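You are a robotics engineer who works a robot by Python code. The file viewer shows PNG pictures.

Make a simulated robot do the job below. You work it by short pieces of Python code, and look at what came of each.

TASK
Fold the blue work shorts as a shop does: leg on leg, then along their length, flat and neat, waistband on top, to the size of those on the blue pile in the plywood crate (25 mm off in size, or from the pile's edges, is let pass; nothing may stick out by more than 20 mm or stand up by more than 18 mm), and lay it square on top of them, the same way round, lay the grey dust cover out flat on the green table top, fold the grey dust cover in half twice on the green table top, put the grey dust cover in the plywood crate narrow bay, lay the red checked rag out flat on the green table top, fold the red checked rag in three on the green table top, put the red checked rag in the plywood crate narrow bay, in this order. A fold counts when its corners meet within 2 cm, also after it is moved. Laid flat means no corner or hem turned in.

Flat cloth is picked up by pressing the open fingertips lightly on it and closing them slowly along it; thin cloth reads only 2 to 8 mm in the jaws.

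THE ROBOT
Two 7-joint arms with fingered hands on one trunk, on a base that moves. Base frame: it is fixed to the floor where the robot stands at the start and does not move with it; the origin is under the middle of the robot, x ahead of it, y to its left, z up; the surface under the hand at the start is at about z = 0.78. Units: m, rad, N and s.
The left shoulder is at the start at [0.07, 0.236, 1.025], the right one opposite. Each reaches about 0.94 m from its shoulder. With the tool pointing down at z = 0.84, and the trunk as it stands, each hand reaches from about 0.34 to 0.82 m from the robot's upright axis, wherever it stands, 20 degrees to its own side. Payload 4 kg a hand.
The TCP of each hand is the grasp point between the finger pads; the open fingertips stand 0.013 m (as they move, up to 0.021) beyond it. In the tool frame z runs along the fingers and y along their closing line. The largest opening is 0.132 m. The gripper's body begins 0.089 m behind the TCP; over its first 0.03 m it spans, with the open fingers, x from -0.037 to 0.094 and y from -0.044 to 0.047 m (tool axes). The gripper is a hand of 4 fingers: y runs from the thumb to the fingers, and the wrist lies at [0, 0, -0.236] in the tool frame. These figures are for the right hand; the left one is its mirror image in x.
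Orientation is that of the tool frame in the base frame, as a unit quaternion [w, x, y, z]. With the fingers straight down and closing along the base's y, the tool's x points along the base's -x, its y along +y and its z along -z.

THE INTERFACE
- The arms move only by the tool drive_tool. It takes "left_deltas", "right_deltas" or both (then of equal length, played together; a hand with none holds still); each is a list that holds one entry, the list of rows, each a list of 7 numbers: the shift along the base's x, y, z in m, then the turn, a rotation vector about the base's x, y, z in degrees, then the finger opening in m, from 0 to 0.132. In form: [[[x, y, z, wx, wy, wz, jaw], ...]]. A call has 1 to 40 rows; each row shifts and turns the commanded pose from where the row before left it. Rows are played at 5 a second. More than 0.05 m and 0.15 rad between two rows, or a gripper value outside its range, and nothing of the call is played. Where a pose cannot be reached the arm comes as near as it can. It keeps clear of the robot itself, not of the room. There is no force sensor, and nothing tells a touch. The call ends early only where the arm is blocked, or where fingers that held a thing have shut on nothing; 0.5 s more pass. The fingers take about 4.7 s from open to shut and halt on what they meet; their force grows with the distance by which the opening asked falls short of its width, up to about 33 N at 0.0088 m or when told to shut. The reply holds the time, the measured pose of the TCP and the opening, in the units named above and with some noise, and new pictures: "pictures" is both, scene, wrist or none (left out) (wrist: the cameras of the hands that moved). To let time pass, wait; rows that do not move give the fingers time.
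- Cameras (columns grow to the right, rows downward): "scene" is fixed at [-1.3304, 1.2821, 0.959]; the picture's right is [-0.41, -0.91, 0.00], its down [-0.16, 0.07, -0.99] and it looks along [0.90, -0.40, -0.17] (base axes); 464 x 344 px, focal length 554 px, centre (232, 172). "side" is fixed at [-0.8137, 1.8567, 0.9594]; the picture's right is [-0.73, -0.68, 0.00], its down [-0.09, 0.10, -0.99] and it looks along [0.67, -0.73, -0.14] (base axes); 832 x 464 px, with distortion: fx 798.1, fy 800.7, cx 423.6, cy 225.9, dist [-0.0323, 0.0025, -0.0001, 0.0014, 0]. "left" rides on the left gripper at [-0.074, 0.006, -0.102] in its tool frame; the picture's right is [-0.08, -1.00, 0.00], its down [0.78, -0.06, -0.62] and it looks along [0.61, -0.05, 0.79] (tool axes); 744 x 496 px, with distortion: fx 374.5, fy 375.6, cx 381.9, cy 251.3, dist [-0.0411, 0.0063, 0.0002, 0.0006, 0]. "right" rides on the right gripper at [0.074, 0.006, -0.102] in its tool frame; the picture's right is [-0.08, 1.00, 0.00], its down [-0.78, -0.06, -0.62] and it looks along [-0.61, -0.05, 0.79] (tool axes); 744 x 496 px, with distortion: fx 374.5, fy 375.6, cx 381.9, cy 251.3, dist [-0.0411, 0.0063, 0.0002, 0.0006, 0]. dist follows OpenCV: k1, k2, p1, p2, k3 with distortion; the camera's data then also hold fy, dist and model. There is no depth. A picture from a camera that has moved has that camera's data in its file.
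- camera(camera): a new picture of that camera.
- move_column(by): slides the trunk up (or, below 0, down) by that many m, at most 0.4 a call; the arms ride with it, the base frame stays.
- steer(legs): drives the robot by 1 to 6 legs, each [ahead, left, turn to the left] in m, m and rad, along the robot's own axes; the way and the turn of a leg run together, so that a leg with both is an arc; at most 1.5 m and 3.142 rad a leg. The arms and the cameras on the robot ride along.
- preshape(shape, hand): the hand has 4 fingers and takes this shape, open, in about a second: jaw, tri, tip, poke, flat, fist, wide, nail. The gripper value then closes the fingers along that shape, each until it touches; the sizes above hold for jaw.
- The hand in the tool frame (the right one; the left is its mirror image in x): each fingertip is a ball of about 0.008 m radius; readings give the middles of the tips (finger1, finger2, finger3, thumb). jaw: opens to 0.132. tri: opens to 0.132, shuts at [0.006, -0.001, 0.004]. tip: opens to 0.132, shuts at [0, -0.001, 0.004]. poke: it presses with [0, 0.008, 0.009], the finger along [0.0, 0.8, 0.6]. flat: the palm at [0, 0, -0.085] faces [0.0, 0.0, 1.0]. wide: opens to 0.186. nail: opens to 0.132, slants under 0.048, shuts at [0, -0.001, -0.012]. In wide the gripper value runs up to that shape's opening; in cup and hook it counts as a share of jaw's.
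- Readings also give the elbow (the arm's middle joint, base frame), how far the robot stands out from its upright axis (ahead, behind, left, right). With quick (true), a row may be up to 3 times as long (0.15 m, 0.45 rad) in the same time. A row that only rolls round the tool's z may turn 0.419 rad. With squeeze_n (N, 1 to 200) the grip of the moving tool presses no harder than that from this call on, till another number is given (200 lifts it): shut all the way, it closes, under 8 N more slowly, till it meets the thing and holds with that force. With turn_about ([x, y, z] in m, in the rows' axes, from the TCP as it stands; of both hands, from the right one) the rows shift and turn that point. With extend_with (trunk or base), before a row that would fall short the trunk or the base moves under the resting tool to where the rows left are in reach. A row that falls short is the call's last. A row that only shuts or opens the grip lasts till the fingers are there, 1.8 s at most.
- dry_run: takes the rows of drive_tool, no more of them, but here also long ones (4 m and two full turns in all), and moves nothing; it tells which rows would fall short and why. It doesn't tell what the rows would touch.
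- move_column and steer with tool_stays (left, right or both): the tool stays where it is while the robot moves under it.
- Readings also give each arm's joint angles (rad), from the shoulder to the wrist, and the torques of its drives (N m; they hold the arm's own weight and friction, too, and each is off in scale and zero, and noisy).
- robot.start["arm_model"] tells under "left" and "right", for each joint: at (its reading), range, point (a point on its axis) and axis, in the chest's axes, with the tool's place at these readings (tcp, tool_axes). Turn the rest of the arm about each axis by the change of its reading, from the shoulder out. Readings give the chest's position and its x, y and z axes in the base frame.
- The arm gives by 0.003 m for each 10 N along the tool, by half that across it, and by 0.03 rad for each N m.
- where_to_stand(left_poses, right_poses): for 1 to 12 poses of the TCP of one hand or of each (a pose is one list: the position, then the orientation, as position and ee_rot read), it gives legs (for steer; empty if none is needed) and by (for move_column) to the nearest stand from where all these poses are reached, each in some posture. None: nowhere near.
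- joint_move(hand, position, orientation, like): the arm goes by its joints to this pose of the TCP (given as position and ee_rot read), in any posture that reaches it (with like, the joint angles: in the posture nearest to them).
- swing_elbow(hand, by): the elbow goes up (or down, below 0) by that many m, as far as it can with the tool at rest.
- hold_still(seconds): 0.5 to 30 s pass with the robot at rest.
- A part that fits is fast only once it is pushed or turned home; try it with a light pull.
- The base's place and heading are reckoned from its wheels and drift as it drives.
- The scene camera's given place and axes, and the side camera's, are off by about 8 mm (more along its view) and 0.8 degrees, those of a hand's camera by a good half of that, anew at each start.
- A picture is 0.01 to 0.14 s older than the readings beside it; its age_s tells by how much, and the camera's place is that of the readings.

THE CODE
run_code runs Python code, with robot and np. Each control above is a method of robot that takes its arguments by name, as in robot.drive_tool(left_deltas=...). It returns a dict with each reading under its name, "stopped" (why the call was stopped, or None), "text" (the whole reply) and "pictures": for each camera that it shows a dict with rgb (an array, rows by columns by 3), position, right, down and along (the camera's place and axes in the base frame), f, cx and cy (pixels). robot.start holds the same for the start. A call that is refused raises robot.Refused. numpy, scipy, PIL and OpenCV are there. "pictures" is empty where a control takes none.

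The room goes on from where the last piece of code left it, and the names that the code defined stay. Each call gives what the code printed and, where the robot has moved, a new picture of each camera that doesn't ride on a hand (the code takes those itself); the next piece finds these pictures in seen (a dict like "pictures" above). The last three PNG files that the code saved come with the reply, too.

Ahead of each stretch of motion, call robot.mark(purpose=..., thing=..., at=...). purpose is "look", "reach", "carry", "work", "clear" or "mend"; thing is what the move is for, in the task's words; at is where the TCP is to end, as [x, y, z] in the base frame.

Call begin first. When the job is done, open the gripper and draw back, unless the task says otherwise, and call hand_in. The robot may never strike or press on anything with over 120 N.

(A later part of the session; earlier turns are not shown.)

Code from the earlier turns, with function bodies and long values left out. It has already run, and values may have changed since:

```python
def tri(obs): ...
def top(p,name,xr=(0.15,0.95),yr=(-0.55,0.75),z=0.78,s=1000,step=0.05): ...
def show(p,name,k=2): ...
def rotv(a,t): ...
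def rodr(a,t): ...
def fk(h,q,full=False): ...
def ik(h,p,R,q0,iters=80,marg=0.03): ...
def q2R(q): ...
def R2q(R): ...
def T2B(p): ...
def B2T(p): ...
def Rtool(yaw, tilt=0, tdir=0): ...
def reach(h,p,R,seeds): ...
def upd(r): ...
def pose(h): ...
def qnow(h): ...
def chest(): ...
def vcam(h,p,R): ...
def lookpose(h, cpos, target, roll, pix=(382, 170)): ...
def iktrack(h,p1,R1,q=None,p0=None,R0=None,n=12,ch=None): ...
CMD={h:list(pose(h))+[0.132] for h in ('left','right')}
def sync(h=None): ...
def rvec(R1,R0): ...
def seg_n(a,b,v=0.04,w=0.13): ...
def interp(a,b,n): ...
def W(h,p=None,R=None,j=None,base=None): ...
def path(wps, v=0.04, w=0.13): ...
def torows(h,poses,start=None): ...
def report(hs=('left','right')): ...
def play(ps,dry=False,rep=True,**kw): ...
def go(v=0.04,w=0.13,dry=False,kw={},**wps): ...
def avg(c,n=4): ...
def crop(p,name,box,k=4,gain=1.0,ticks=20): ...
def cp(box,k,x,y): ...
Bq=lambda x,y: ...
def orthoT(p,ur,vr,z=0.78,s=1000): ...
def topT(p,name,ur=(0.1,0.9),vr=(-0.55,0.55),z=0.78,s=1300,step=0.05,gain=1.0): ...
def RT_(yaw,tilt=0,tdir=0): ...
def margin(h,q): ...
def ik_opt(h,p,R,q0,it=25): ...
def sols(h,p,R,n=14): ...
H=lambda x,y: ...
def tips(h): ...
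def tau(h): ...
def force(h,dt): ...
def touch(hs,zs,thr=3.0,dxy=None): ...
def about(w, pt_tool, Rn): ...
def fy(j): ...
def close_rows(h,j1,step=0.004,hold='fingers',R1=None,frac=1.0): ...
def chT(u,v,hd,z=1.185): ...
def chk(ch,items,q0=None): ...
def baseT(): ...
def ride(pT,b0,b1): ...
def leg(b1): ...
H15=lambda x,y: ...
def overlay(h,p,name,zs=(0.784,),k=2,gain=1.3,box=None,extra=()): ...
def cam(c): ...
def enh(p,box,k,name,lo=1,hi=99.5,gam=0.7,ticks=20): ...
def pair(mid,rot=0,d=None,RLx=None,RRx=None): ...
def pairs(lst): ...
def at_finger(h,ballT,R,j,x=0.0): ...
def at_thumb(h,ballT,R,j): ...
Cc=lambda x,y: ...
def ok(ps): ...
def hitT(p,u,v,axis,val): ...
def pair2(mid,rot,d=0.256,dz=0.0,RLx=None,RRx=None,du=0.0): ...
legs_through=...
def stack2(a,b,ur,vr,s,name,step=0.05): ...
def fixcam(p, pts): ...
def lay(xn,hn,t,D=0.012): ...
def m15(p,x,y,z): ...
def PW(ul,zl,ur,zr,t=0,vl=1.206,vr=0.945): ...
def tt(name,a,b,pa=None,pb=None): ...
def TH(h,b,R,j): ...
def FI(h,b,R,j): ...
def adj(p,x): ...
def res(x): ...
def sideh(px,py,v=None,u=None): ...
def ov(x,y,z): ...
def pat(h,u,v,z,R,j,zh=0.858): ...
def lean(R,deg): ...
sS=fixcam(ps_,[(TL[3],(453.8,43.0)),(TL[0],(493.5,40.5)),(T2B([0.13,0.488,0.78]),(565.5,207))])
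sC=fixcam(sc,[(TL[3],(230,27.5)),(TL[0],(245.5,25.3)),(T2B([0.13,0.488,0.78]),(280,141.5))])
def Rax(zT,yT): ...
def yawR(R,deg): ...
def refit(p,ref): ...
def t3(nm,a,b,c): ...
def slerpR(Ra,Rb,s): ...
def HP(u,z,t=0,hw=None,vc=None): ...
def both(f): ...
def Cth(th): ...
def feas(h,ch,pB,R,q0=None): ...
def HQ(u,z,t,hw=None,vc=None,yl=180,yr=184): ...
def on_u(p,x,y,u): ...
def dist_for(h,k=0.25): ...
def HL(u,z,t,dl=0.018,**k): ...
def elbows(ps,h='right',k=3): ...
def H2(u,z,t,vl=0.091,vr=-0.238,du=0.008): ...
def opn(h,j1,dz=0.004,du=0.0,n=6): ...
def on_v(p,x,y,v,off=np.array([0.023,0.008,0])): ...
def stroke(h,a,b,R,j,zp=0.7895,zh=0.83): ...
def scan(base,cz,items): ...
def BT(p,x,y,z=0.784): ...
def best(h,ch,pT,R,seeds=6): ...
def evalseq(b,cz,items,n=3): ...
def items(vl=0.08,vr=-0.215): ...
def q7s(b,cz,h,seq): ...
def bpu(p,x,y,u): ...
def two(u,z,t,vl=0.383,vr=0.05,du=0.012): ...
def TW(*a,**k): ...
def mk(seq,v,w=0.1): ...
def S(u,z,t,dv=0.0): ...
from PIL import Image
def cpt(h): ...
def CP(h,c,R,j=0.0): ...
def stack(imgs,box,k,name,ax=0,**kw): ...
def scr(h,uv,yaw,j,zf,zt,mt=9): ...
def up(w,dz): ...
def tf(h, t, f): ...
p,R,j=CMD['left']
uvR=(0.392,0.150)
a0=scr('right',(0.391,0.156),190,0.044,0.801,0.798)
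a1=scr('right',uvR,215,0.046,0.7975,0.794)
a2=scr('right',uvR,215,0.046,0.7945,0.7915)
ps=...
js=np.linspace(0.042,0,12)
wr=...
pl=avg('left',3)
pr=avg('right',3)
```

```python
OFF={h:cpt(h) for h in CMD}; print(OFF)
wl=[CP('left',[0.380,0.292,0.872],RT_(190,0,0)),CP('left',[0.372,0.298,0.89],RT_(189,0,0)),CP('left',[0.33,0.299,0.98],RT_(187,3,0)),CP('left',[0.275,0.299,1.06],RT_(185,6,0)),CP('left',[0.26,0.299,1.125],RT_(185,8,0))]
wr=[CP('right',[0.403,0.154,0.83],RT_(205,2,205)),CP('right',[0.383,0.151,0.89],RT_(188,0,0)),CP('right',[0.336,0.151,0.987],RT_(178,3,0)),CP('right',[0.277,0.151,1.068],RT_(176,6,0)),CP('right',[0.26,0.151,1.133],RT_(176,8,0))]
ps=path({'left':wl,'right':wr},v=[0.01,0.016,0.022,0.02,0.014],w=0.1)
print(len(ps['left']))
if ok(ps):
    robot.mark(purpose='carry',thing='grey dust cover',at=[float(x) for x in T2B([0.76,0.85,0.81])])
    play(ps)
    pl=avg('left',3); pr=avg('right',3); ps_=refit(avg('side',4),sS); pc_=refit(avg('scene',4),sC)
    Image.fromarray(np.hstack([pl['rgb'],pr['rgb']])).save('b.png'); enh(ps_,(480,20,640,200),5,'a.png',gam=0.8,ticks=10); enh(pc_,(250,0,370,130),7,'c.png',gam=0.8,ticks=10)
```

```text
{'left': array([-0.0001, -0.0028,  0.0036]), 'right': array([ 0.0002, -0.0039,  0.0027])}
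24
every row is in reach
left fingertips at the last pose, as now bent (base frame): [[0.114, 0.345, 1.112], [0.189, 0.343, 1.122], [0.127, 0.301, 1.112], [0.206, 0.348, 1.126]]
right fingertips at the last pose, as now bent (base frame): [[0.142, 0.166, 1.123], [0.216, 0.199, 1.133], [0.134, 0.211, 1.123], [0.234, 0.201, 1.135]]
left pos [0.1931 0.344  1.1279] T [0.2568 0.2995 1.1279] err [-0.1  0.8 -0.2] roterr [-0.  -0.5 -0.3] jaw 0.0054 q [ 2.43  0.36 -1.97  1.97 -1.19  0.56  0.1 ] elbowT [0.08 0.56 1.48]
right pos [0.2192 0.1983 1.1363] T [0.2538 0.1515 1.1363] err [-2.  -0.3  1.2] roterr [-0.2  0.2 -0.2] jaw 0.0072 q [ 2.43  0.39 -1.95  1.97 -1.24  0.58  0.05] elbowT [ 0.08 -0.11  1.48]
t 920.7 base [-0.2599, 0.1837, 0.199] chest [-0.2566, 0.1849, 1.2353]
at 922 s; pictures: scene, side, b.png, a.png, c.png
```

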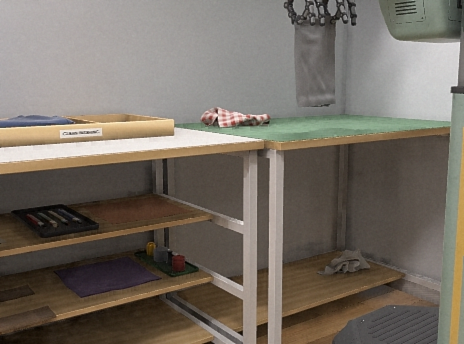

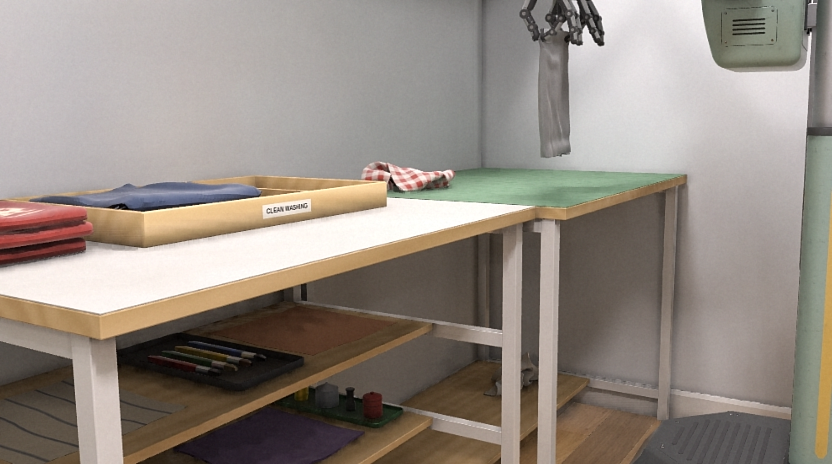

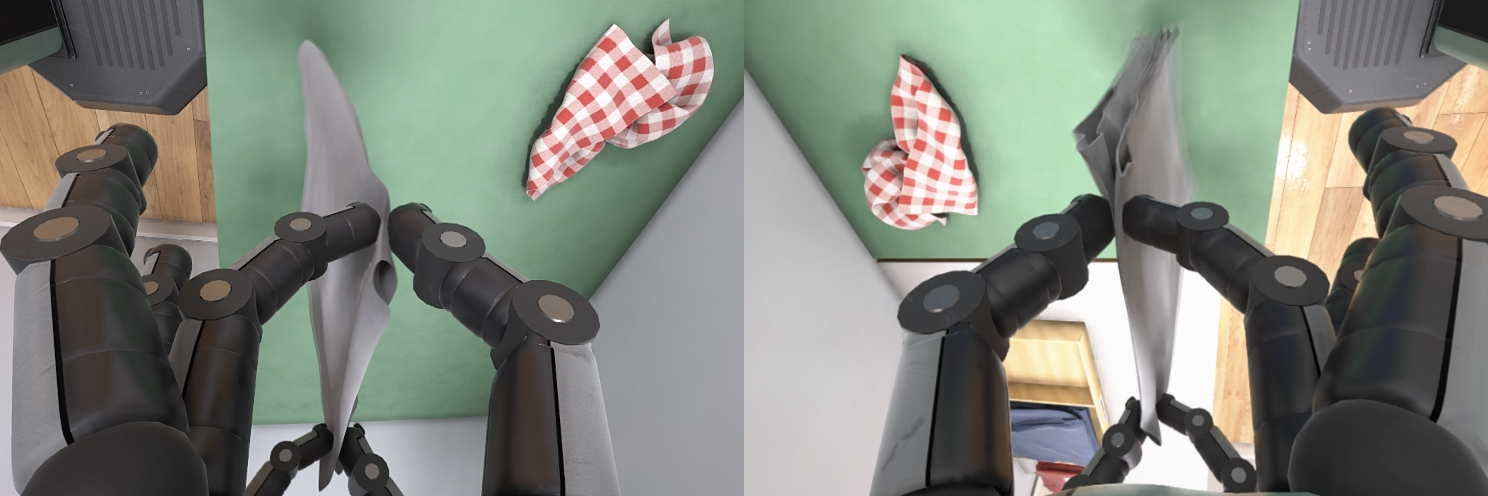

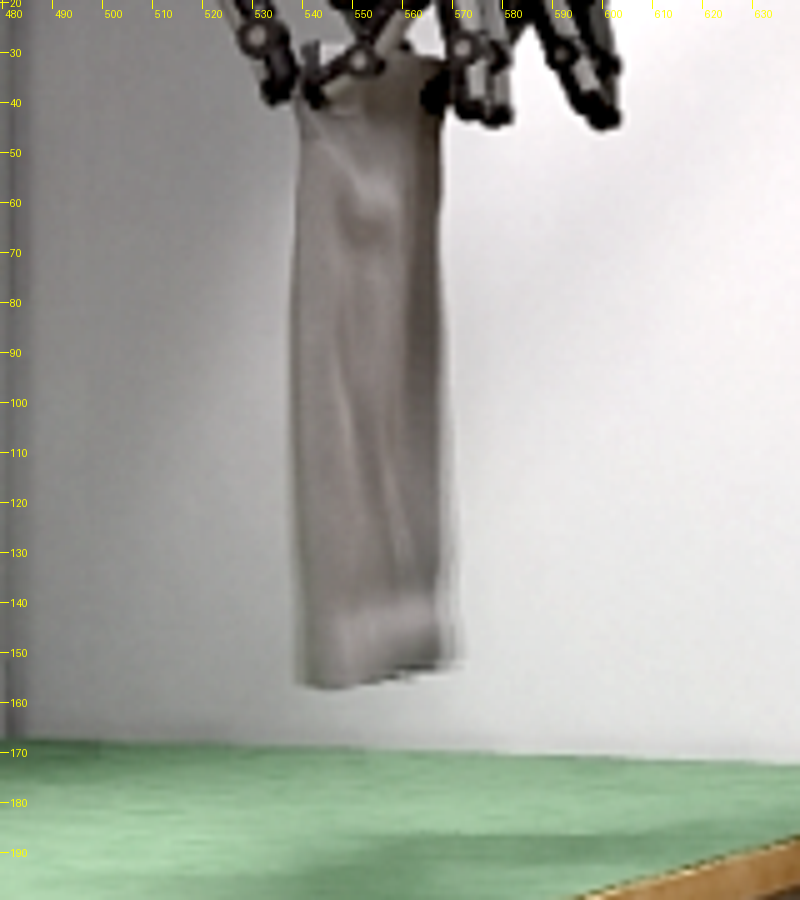

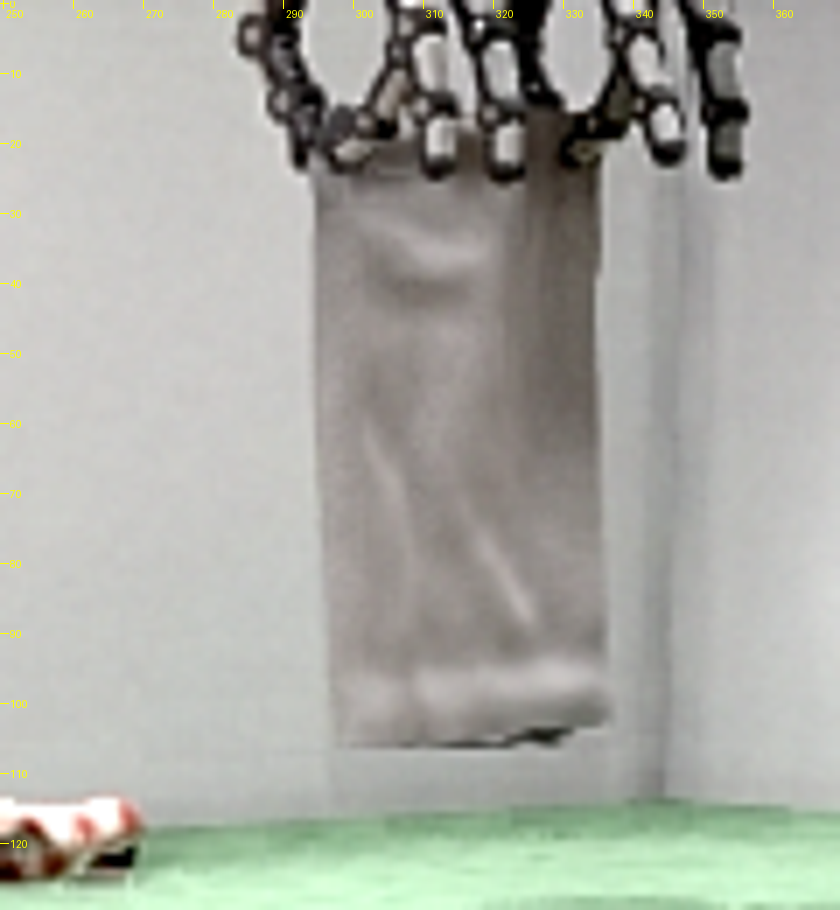

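```python
r=upd(robot.hold_still(seconds=0.5))
ragL=pl=avg('left',5); ragR=pr=avg('right',5)
enh(pr,(300,0,480,220),5,'a.png',gam=0.8,ticks=10)
print('base front',[BT(pl,*q,0.15) for q in [(30,68),(80,105),(175,113),(205,93)]],[BT(pr,*q,0.15) for q in [(548,85),(572,112),(672,103),(720,68)]],baseT())
for base,cz in [((-0.06,0.87,-4),1.235),((0.06,0.87,-4),1.235),((0.075,0.88,-4),1.235)]:
    scan(base,cz,{'left':[([0.44,0.855,1.12],RT_(185,8,0)),([0.44,0.855,1.05],RT_(185,8,0)),([0.6,0.855,1.0],RT_(190,12,0)),([0.7,0.855,0.9],RT_(192,12,0)),([0.765,0.855,0.815],RT_(192,10,0))],
      'right':[([0.44,0.707,1.128],RT_(176,8,0)),([0.44,0.707,1.05],RT_(176,8,0)),([0.6,0.707,1.0],RT_(172,12,0)),([0.7,0.707,0.9],RT_(172,12,0)),([0.772,0.707,0.815],RT_(172,10,0))]})
```

```text
base front [array([-0.444,  0.045,  0.15 ]), array([-0.355, -0.038,  0.15 ]), array([-0.121, -0.037,  0.15 ]), array([-0.037,  0.025,  0.15 ])] [array([-0.025,  0.4  ,  0.15 ]), array([-0.095,  0.479,  0.15 ]), array([-0.346,  0.478,  0.15 ]), array([-0.435,  0.399,  0.15 ])] (np.float64(-0.2146892544372125), np.float64(0.23155633014278368), np.float64(-0.014787228503266192))
(-0.06, 0.87, -4) 1.235 
    l ['0.000/0.39', '0.000/0.42', '0.000/0.36', '0.004/0.03', '0.068/0.03']
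    r ['0.000/0.31/0.49', '0.000/0.36/0.48', '0.000/0.36/0.54', '0.000/0.12/0.67', '0.067/0.03/0.65']
(0.06, 0.87, -4) 1.235 
    l ['0.000/0.36', '0.000/0.30', '0.000/0.41', '0.000/0.38', '0.000/0.27']
    r ['0.000/0.20/0.44', '0.000/0.12/0.45', '0.000/0.38/0.48', '0.000/0.40/0.53', '0.000/0.41/0.62']
(0.075, 0.88, -4) 1.235 
    l ['0.000/0.35', '0.000/0.28', '0.000/0.42', '0.000/0.38', '0.000/0.30']
    r ['0.000/0.14/0.44', '0.000/0.06/0.44', '0.000/0.37/0.48', '0.000/0.40/0.52', '0.000/0.41/0.60']
at 924 s; pictures: scene, side, a.png
```

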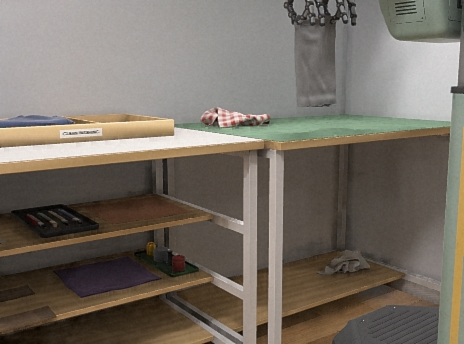

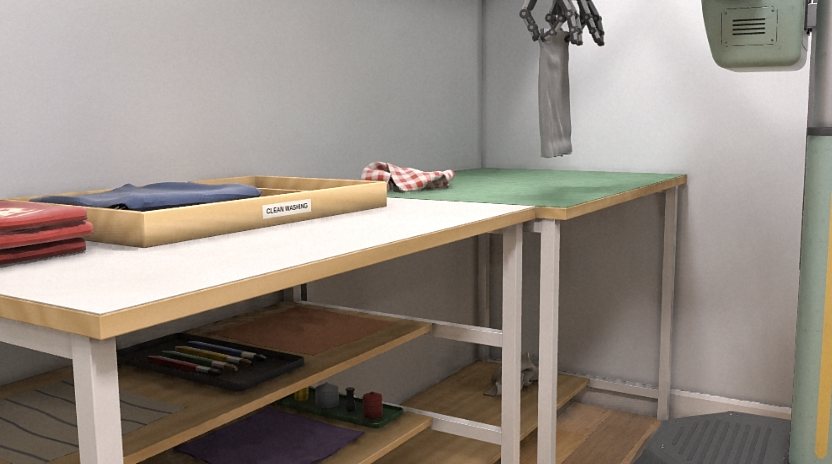

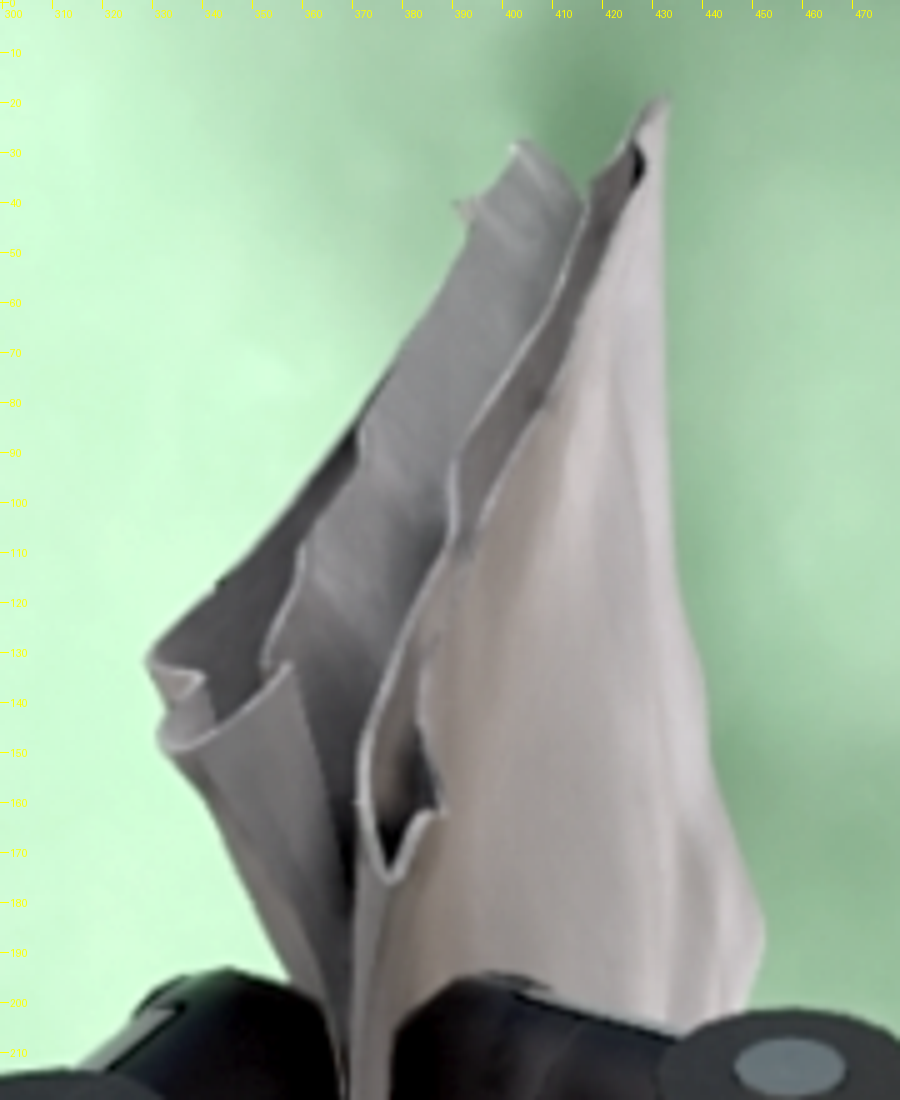

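```python
wl=[CP('left',[0.178,0.232,1.125],RT_(189,8,4))]; wr=[CP('right',[0.188,0.084,1.133],RT_(180,8,4))]
ps=path({'left':wl,'right':wr},v=0.016)
if ok(ps):
    play(ps,rep=False)
    r=upd(robot.steer(legs=legs_through([(-0.225,0.885,0),(0.05,0.888,-4)]))); print(r['stopped']); sync()
    for h in CMD: CMD[h][2]=0.0
    report(); print(baseT())
    r=upd(robot.hold_still(seconds=1.0))
    pl=avg('left',3); pr=avg('right',3); ps_=refit(avg('side',4),sS); pc_=refit(avg('scene',4),sC)
    Image.fromarray(np.hstack([pl['rgb'],pr['rgb']])).save('b.png')
```

```text
every row is in reach
left fingertips at the last pose, as now bent (base frame): [[0.047, 0.258, 1.112], [0.122, 0.261, 1.122], [0.063, 0.215, 1.112], [0.138, 0.267, 1.126]]
right fingertips at the last pose, as now bent (base frame): [[0.093, 0.082, 1.122], [0.159, 0.119, 1.132], [0.074, 0.125, 1.124], [0.176, 0.122, 1.135]]
None
left pos [0.2587 0.9383 1.1288] T [0.4375 0.8694 1.1288] err [0. 0. 0.] roterr [0. 0. 0.] jaw 0.0054 q [ 2.44  0.23 -1.78  2.09 -1.18  0.59  0.48] elbowT [0.36 1.16 1.5 ]
right pos [0.2848 0.7923 1.1377] T [0.4345 0.7211 1.1377] err [0. 0. 0.] roterr [0. 0. 0.] jaw 0.0072 q [ 2.52  0.66 -1.9   2.3  -1.27  0.59  0.06] elbowT [0.26 0.46 1.47]
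t 931.0 base [-0.1326, 0.888, 0.128] chest [-0.1283, 0.8878, 1.2356]
(np.float64(0.04814812616697679), np.float64(0.8957295841639981), np.float64(-4.073362736268253))
at 933 s; pictures: scene, side, b.png
```

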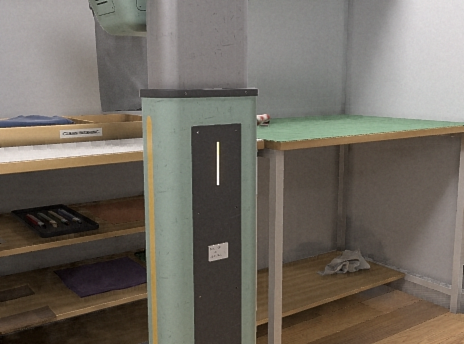

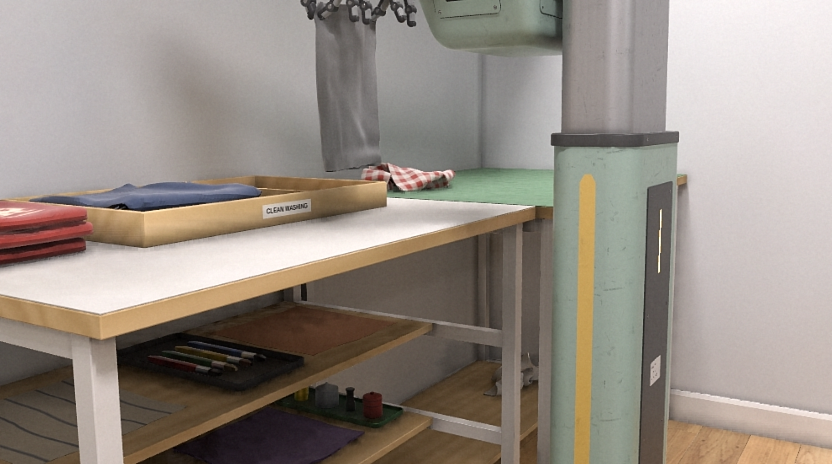

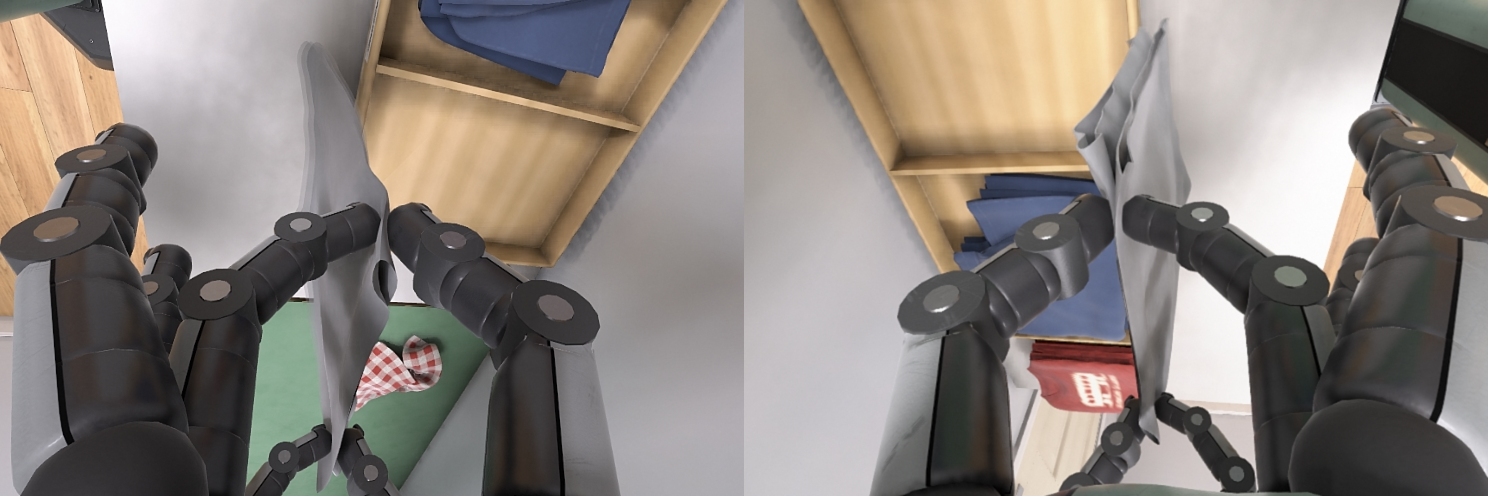

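```python
enh(pl,(340,20,700,290),3,'a.png',gam=1.0,lo=0,hi=100); enh(pr,(40,0,420,200),3,'c.png',gam=1.0,lo=0,hi=100)
tt('divider far top',(636,131),(147,170))
print('L: div near',BT(pl,377,70,0.82),'div far',BT(pl,636,131,0.82),'right far',BT(pl,549,264,0.82),'right wall',BT(pl,490,260,0.82),'front in',BT(pl,369,110,0.82),'front out',BT(pl,360,100,0.82),'back',BT(pl,700,25,0.82))
print('R: div far',BT(pr,147,170,0.82),'div near',BT(pr,340,165,0.82),'back in',BT(pr,58,0,0.82),'front',BT(pr,385,0,0.82),BT(pr,393,0,0.82))
```

```text
divider far top [0.83  0.826 0.818] [array([2.5, 0.8]), array([ 2.1, -0.9])]
L: div near [0.484 0.853 0.82 ] div far [0.824 0.827 0.82 ] right far [0.805 0.603 0.82 ] right wall [0.699 0.607 0.82 ] front in [0.481 0.812 0.82 ] front out [0.47  0.821 0.82 ] back [0.83  0.949 0.82 ]
R: div far [0.833 0.826 0.82 ] div near [0.554 0.845 0.82 ] back in [0.825 0.623 0.82 ] front [0.472 0.68  0.82 ] [0.464 0.681 0.82 ]
at 933 s; pictures: a.png, c.png
```

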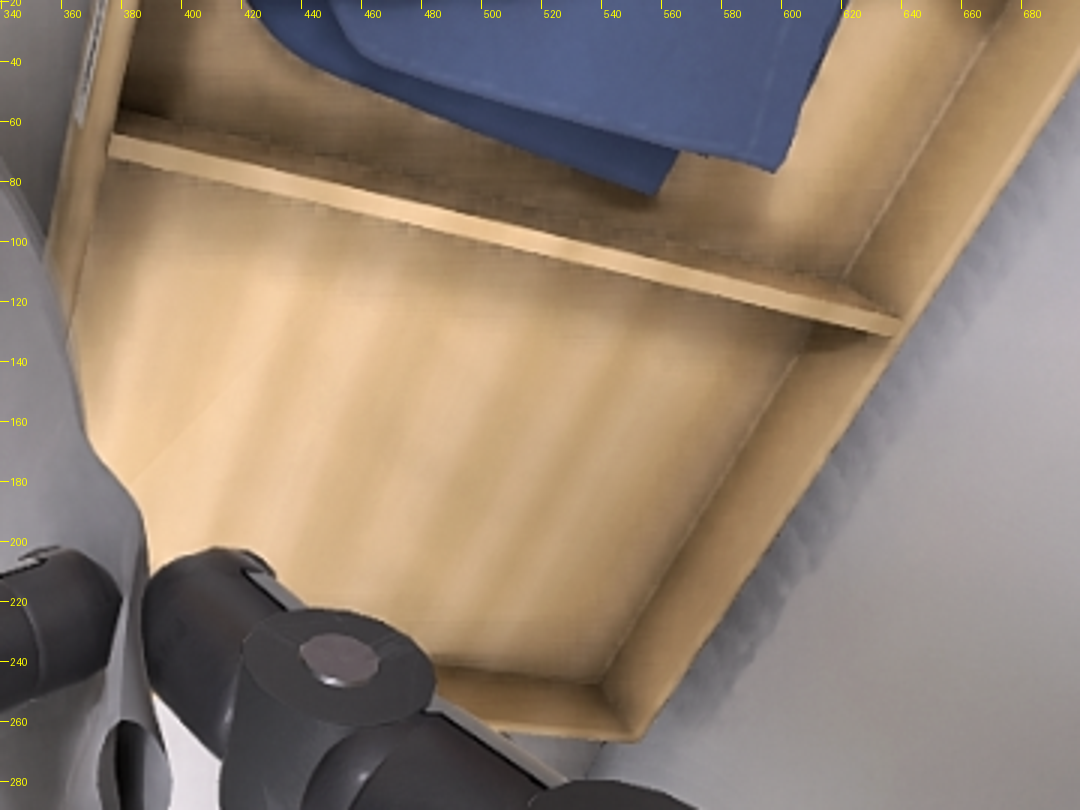

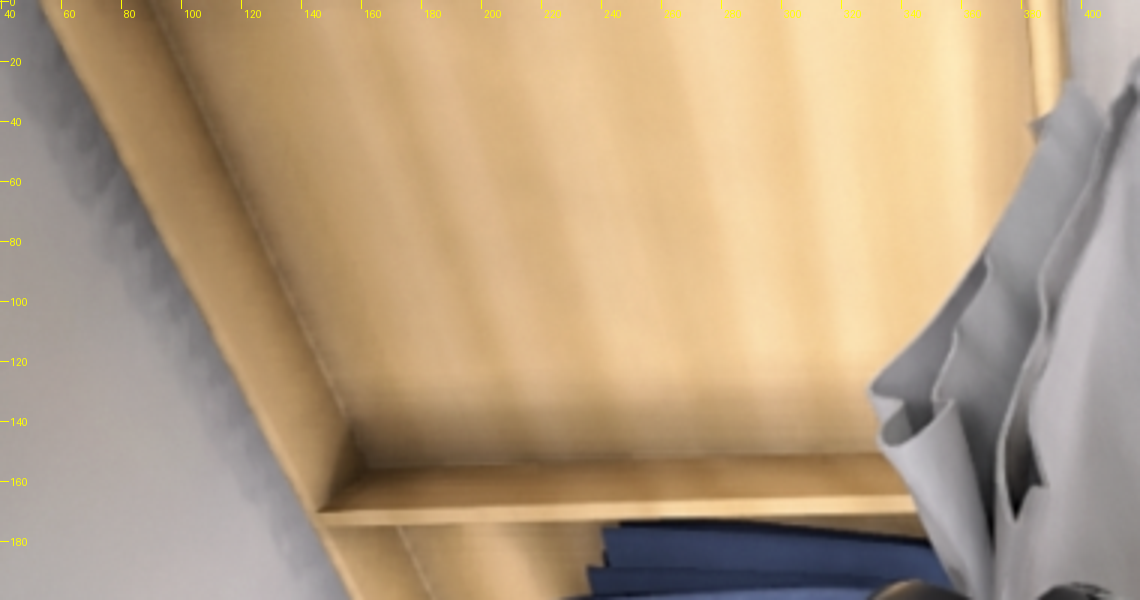

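```python
CA=np.radians(-4.4); C0=np.array([0.483,0.853])
def CR(a,b,z): return [C0[0]+a*np.cos(CA)-b*np.sin(CA),C0[1]+a*np.sin(CA)+b*np.cos(CA),z]
def both(a,z,t,yl=186,yr=172,dz=0.006,da=0.0,bl=-0.027,br=-0.175):
    return CP('left',CR(a,bl,z),RT_(yl,t,-4.4)),CP('right',CR(a+da,br,z+dz),RT_(yr,t,-4.4))
def mk2(seq,v,w=0.1): return path({'left':[a for a,b in seq],'right':[b for a,b in seq]},v=v,w=w)
ps=mk2([both(-0.045,1.11,8,yl=183,yr=174),both(-0.04,1.055,9,yl=182,yr=173),both(0.03,1.04,10,yl=182,yr=173,dz=0.008)],[0.012,0.012,0.012])
if ok(ps):
    play(ps)
    pl=avg('left',3); pr=avg('right',3); ps_=refit(avg('side',4),sS)
    Image.fromarray(np.hstack([pl['rgb'],pr['rgb']])).save('b.png'); enh(ps_,(230,30,420,230),5,'a.png',gam=0.9)
```

```text
every row is in reach
left fingertips at the last pose, as now bent (base frame): [[0.26, 0.912, 1.024], [0.334, 0.906, 1.037], [0.27, 0.867, 1.025], [0.351, 0.91, 1.041]]
right fingertips at the last pose, as now bent (base frame): [[0.282, 0.734, 1.033], [0.351, 0.762, 1.045], [0.268, 0.779, 1.034], [0.369, 0.764, 1.048]]
left pos [0.3399 0.9064 1.0421] T [0.5109 0.8222 1.0421] err [ 3.7 -0.7 -0.9] roterr [ 0.2  0.4 -0.2] jaw 0.0054 q [ 2.26  0.06 -1.95  1.87 -1.09  0.39  0.34] elbowT [0.41 1.1  1.45]
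right pos [0.3564 0.7602 1.0479] T [0.4984 0.6756 1.0479] err [ 3.3 -0.6 -2. ] roterr [0.3 0.2 0.1] jaw 0.0072 q [ 2.35  0.7  -2.1   2.22 -1.2   0.29 -0.07] elbowT [0.3  0.44 1.42]
t 936.9 base [-0.1322, 0.8881, 0.128] chest [-0.1245, 0.8873, 1.2354]
at 937 s; pictures: scene, side, b.png, a.png
```

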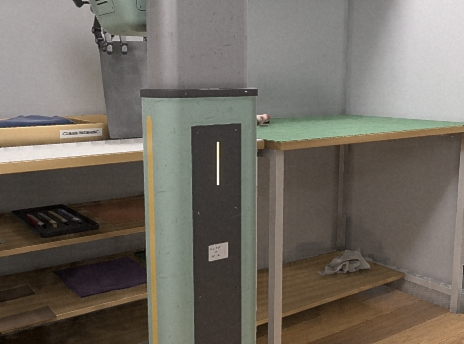

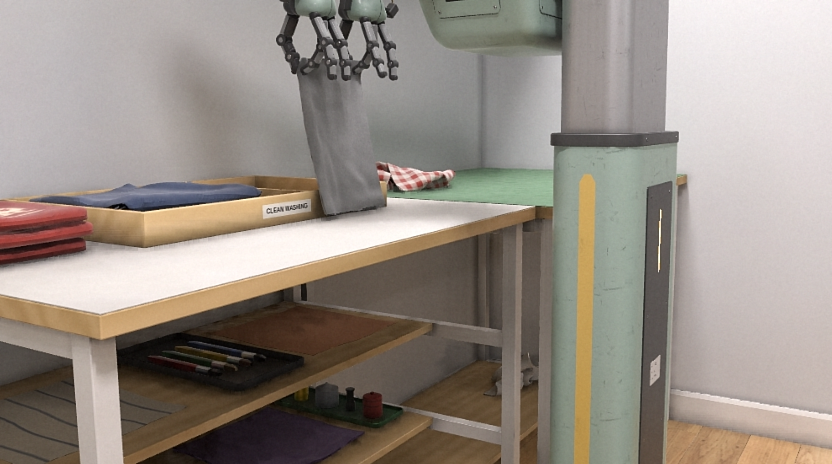

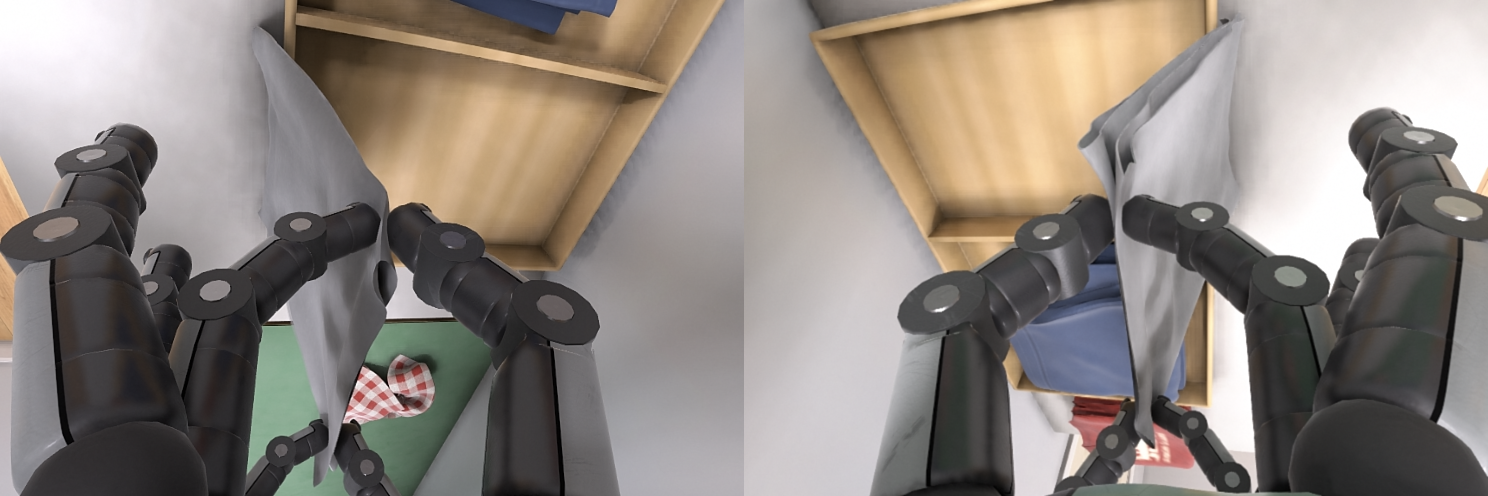

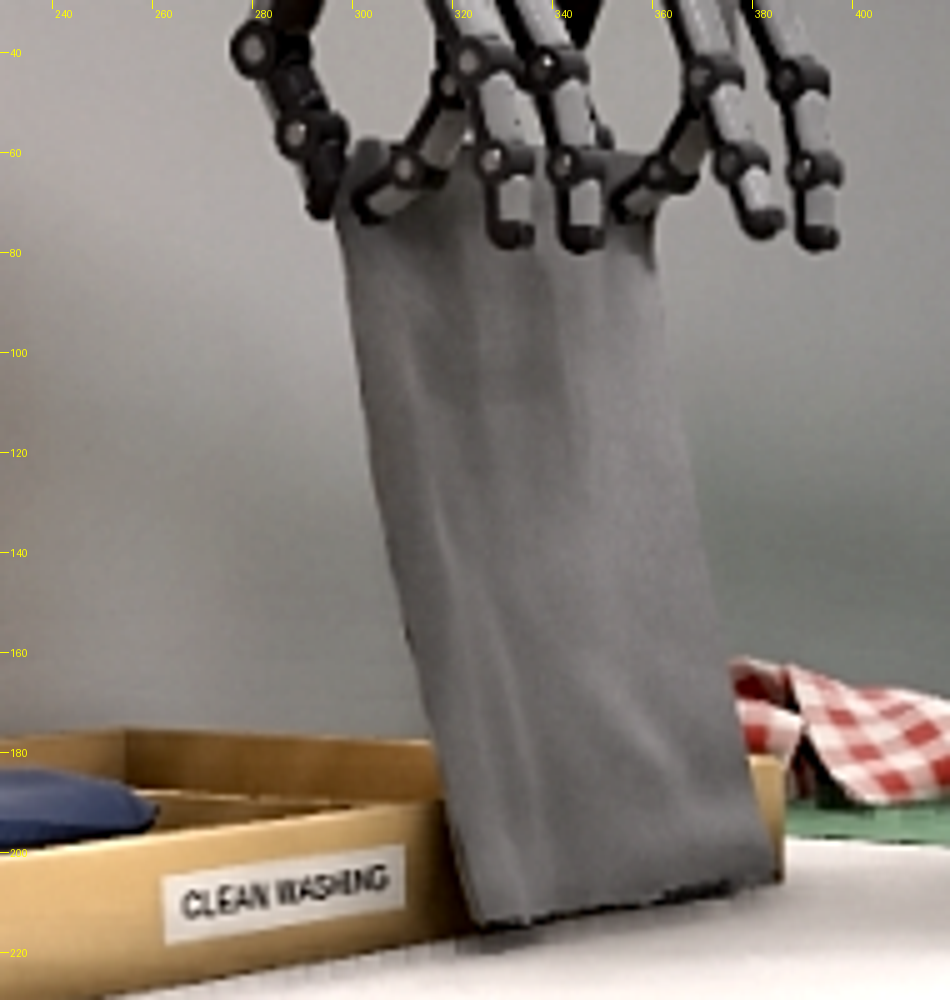

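```python
def toC(p):
    d=np.array(p[:2])-C0; return np.round([d[0]*np.cos(CA)+d[1]*np.sin(CA),-d[0]*np.sin(CA)+d[1]*np.cos(CA),p[2]],3)
print('L edge at rim',toC(BT(pl,287,55,0.822)),'div near',toC(BT(pl,297,25,0.82)),'div far',toC(BT(pl,661,92,0.82)))
print('R edge at rim',toC(BT(pr,468,28,0.822)),'right wall far',toC(BT(pr,78,40,0.82)),'right wall',toC(BT(pr,260,1,0.82)),'div far',toC(BT(pr,187,237,0.82)),'floor corner',toC(BT(pr,112,38,0.785)),toC(BT(pr,112,38,0.79)))
```

```text
L edge at rim [-0.007 -0.025  0.822] div near [-0.001 -0.003  0.82 ] div far [ 0.343 -0.002  0.82 ]
R edge at rim [-0.001 -0.198  0.822] right wall far [ 0.351 -0.227  0.82 ] right wall [ 0.16  -0.233  0.82 ] div far [0.346 0.002 0.82 ] floor corner [ 0.346 -0.221  0.785] [ 0.341 -0.221  0.79 ]
at 937 s; pictures: none, as the robot has not moved
```

```python
ps=mk2([both(0.09,1.005,11,yl=184,yr=172,da=0.003),both(0.145,0.955,12,yl=185,yr=171,da=0.005,dz=0.004),both(0.19,0.90,13,yl=186,yr=170,da=0.007,dz=0.002),both(0.225,0.865,14,yl=186,yr=170,da=0.008,dz=0.0)],[0.016,0.016,0.014,0.01])
if ok(ps):
    play(ps)
    pl=avg('left',3); pr=avg('right',3); ps_=refit(avg('side',4),sS)
    Image.fromarray(np.hstack([pl['rgb'],pr['rgb']])).save('b.png'); enh(ps_,(180,100,420,230),5,'a.png',gam=0.9)
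```

```text
every row is in reach
left fingertips at the last pose, as now bent (base frame): [[0.454, 0.93, 0.844], [0.528, 0.929, 0.862], [0.468, 0.886, 0.846], [0.544, 0.934, 0.867]]
right fingertips at the last pose, as now bent (base frame): [[0.484, 0.763, 0.844], [0.553, 0.787, 0.862], [0.472, 0.809, 0.845], [0.571, 0.788, 0.866]]
left pos [0.5324 0.9294 0.8669] T [0.7042 0.8071 0.8669] err [ 2.7 -1.  -0.9] roterr [ 0.1  0.3 -0. ] jaw 0.0054 q [ 1.74 -0.14 -2.18  1.06 -1.    0.21 -0.11] elbowT [0.47 1.03 1.28]
right pos [0.5579 0.7855 0.865 ] T [0.701 0.661 0.865] err [ 3.4  0.1 -1.6] roterr [-0.2  0.5  0.2] jaw 0.0072 q [ 1.81  0.41 -2.22  1.41 -0.93  0.09 -0.44] elbowT [0.41 0.52 1.3 ]
t 942.2 base [-0.1322, 0.8881, 0.128] chest [-0.1232, 0.8878, 1.2352]
at 942 s; pictures: scene, side, b.png, a.png
```

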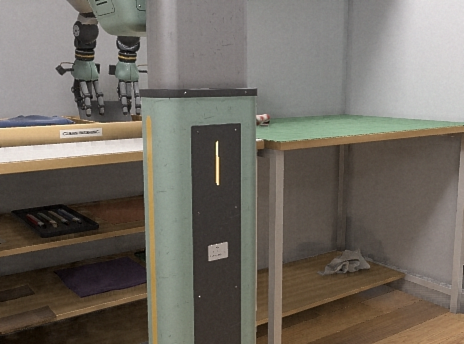

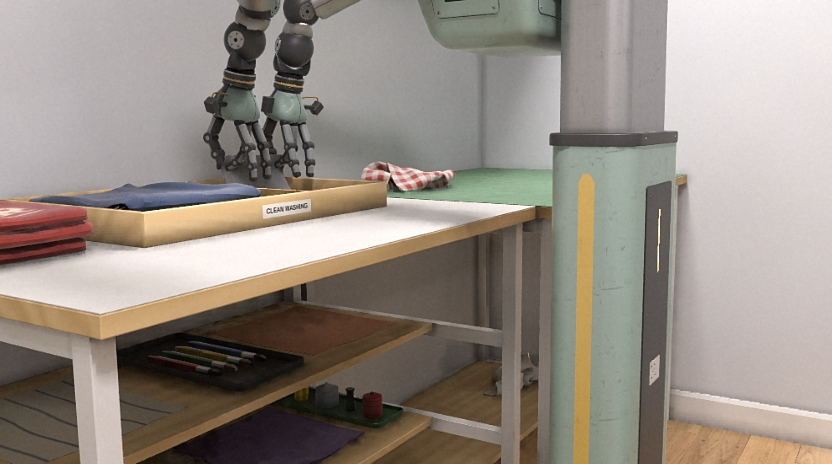

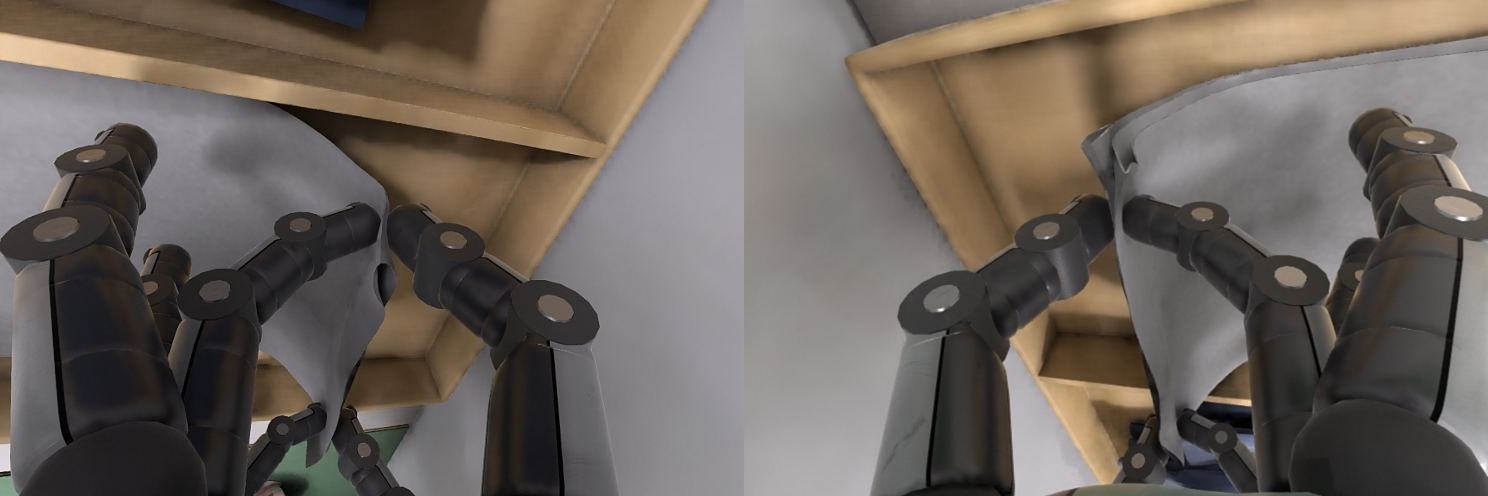

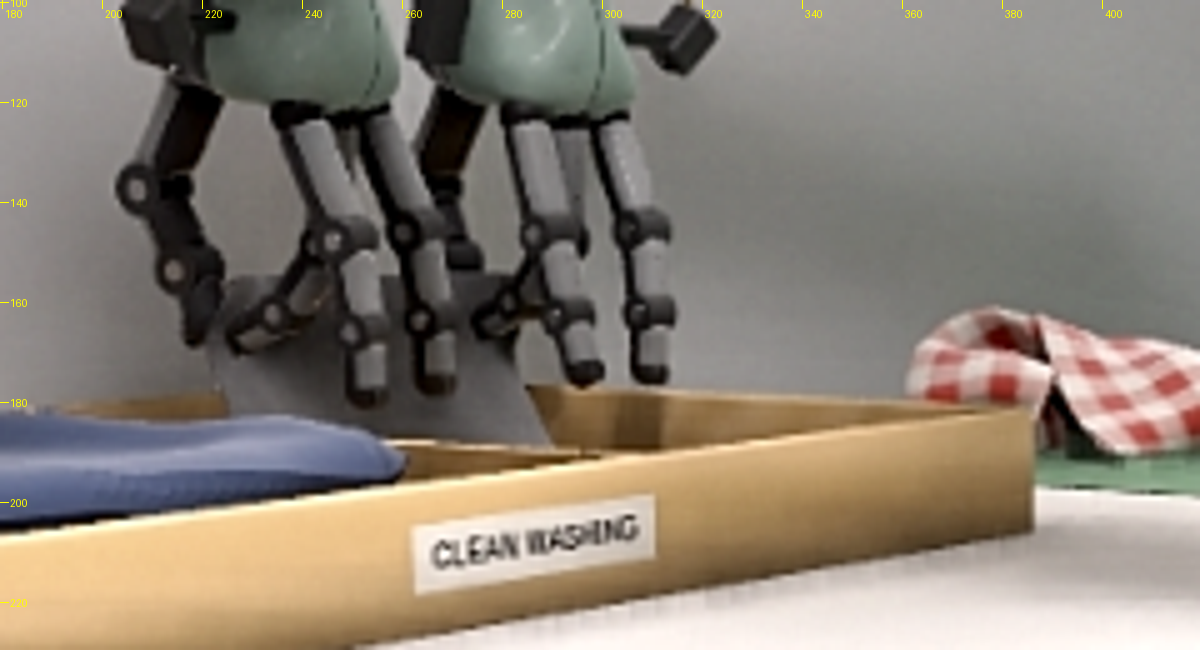

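```python
ps=mk2([both(0.25,0.84,14,yl=186,yr=170,da=0.008,dz=0.0),both(0.265,0.821,13,yl=186,yr=170,da=0.008,dz=0.0)],[0.009,0.006])
if ok(ps):
    play(ps)
    for h in CMD: print(h,[toC(B2T(x)) for x in tips(h)])
    pl=avg('left',3); pr=avg('right',3); ps_=refit(avg('side',4),sS)
    Image.fromarray(np.hstack([pl['rgb'],pr['rgb']])).save('b.png'); enh(ps_,(160,100,400,230),5,'a.png',gam=0.9)
```

```text
every row is in reach
left fingertips at the last pose, as now bent (base frame): [[0.494, 0.935, 0.801], [0.567, 0.934, 0.818], [0.507, 0.891, 0.803], [0.584, 0.939, 0.823]]
right fingertips at the last pose, as now bent (base frame): [[0.523, 0.768, 0.801], [0.593, 0.793, 0.818], [0.512, 0.814, 0.803], [0.611, 0.793, 0.822]]
left pos [0.5728 0.9365 0.8241] T [0.7452 0.8061 0.8241] err [3.4 1.3 0.3] roterr [0.1 0.1 0.1] jaw 0.0054 q [ 1.54 -0.28 -2.21  0.58 -1.03  0.31 -0.37] elbowT [0.45 0.98 1.21]
right pos [0.5978 0.793  0.8217] T [0.7416 0.6605 0.8217] err [ 3.6  2.8 -1. ] roterr [0.1 0.  0.1] jaw 0.0072 q [ 1.66  0.3  -2.2   1.12 -0.9   0.15 -0.56] elbowT [0.43 0.55 1.25]
t 945.1 base [-0.1322, 0.888, 0.128] chest [-0.1233, 0.888, 1.2356]
left [array([ 0.187, -0.018,  0.802]), array([ 0.26 , -0.028,  0.818]), array([ 0.196, -0.064,  0.804]), array([ 0.277, -0.024,  0.824])]
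right [array([ 0.196, -0.188,  0.801]), array([ 0.268, -0.172,  0.818]), array([ 0.19 , -0.14 ,  0.803]), array([ 0.286, -0.173,  0.821])]
at 945 s; pictures: scene, side, b.png, a.png
```

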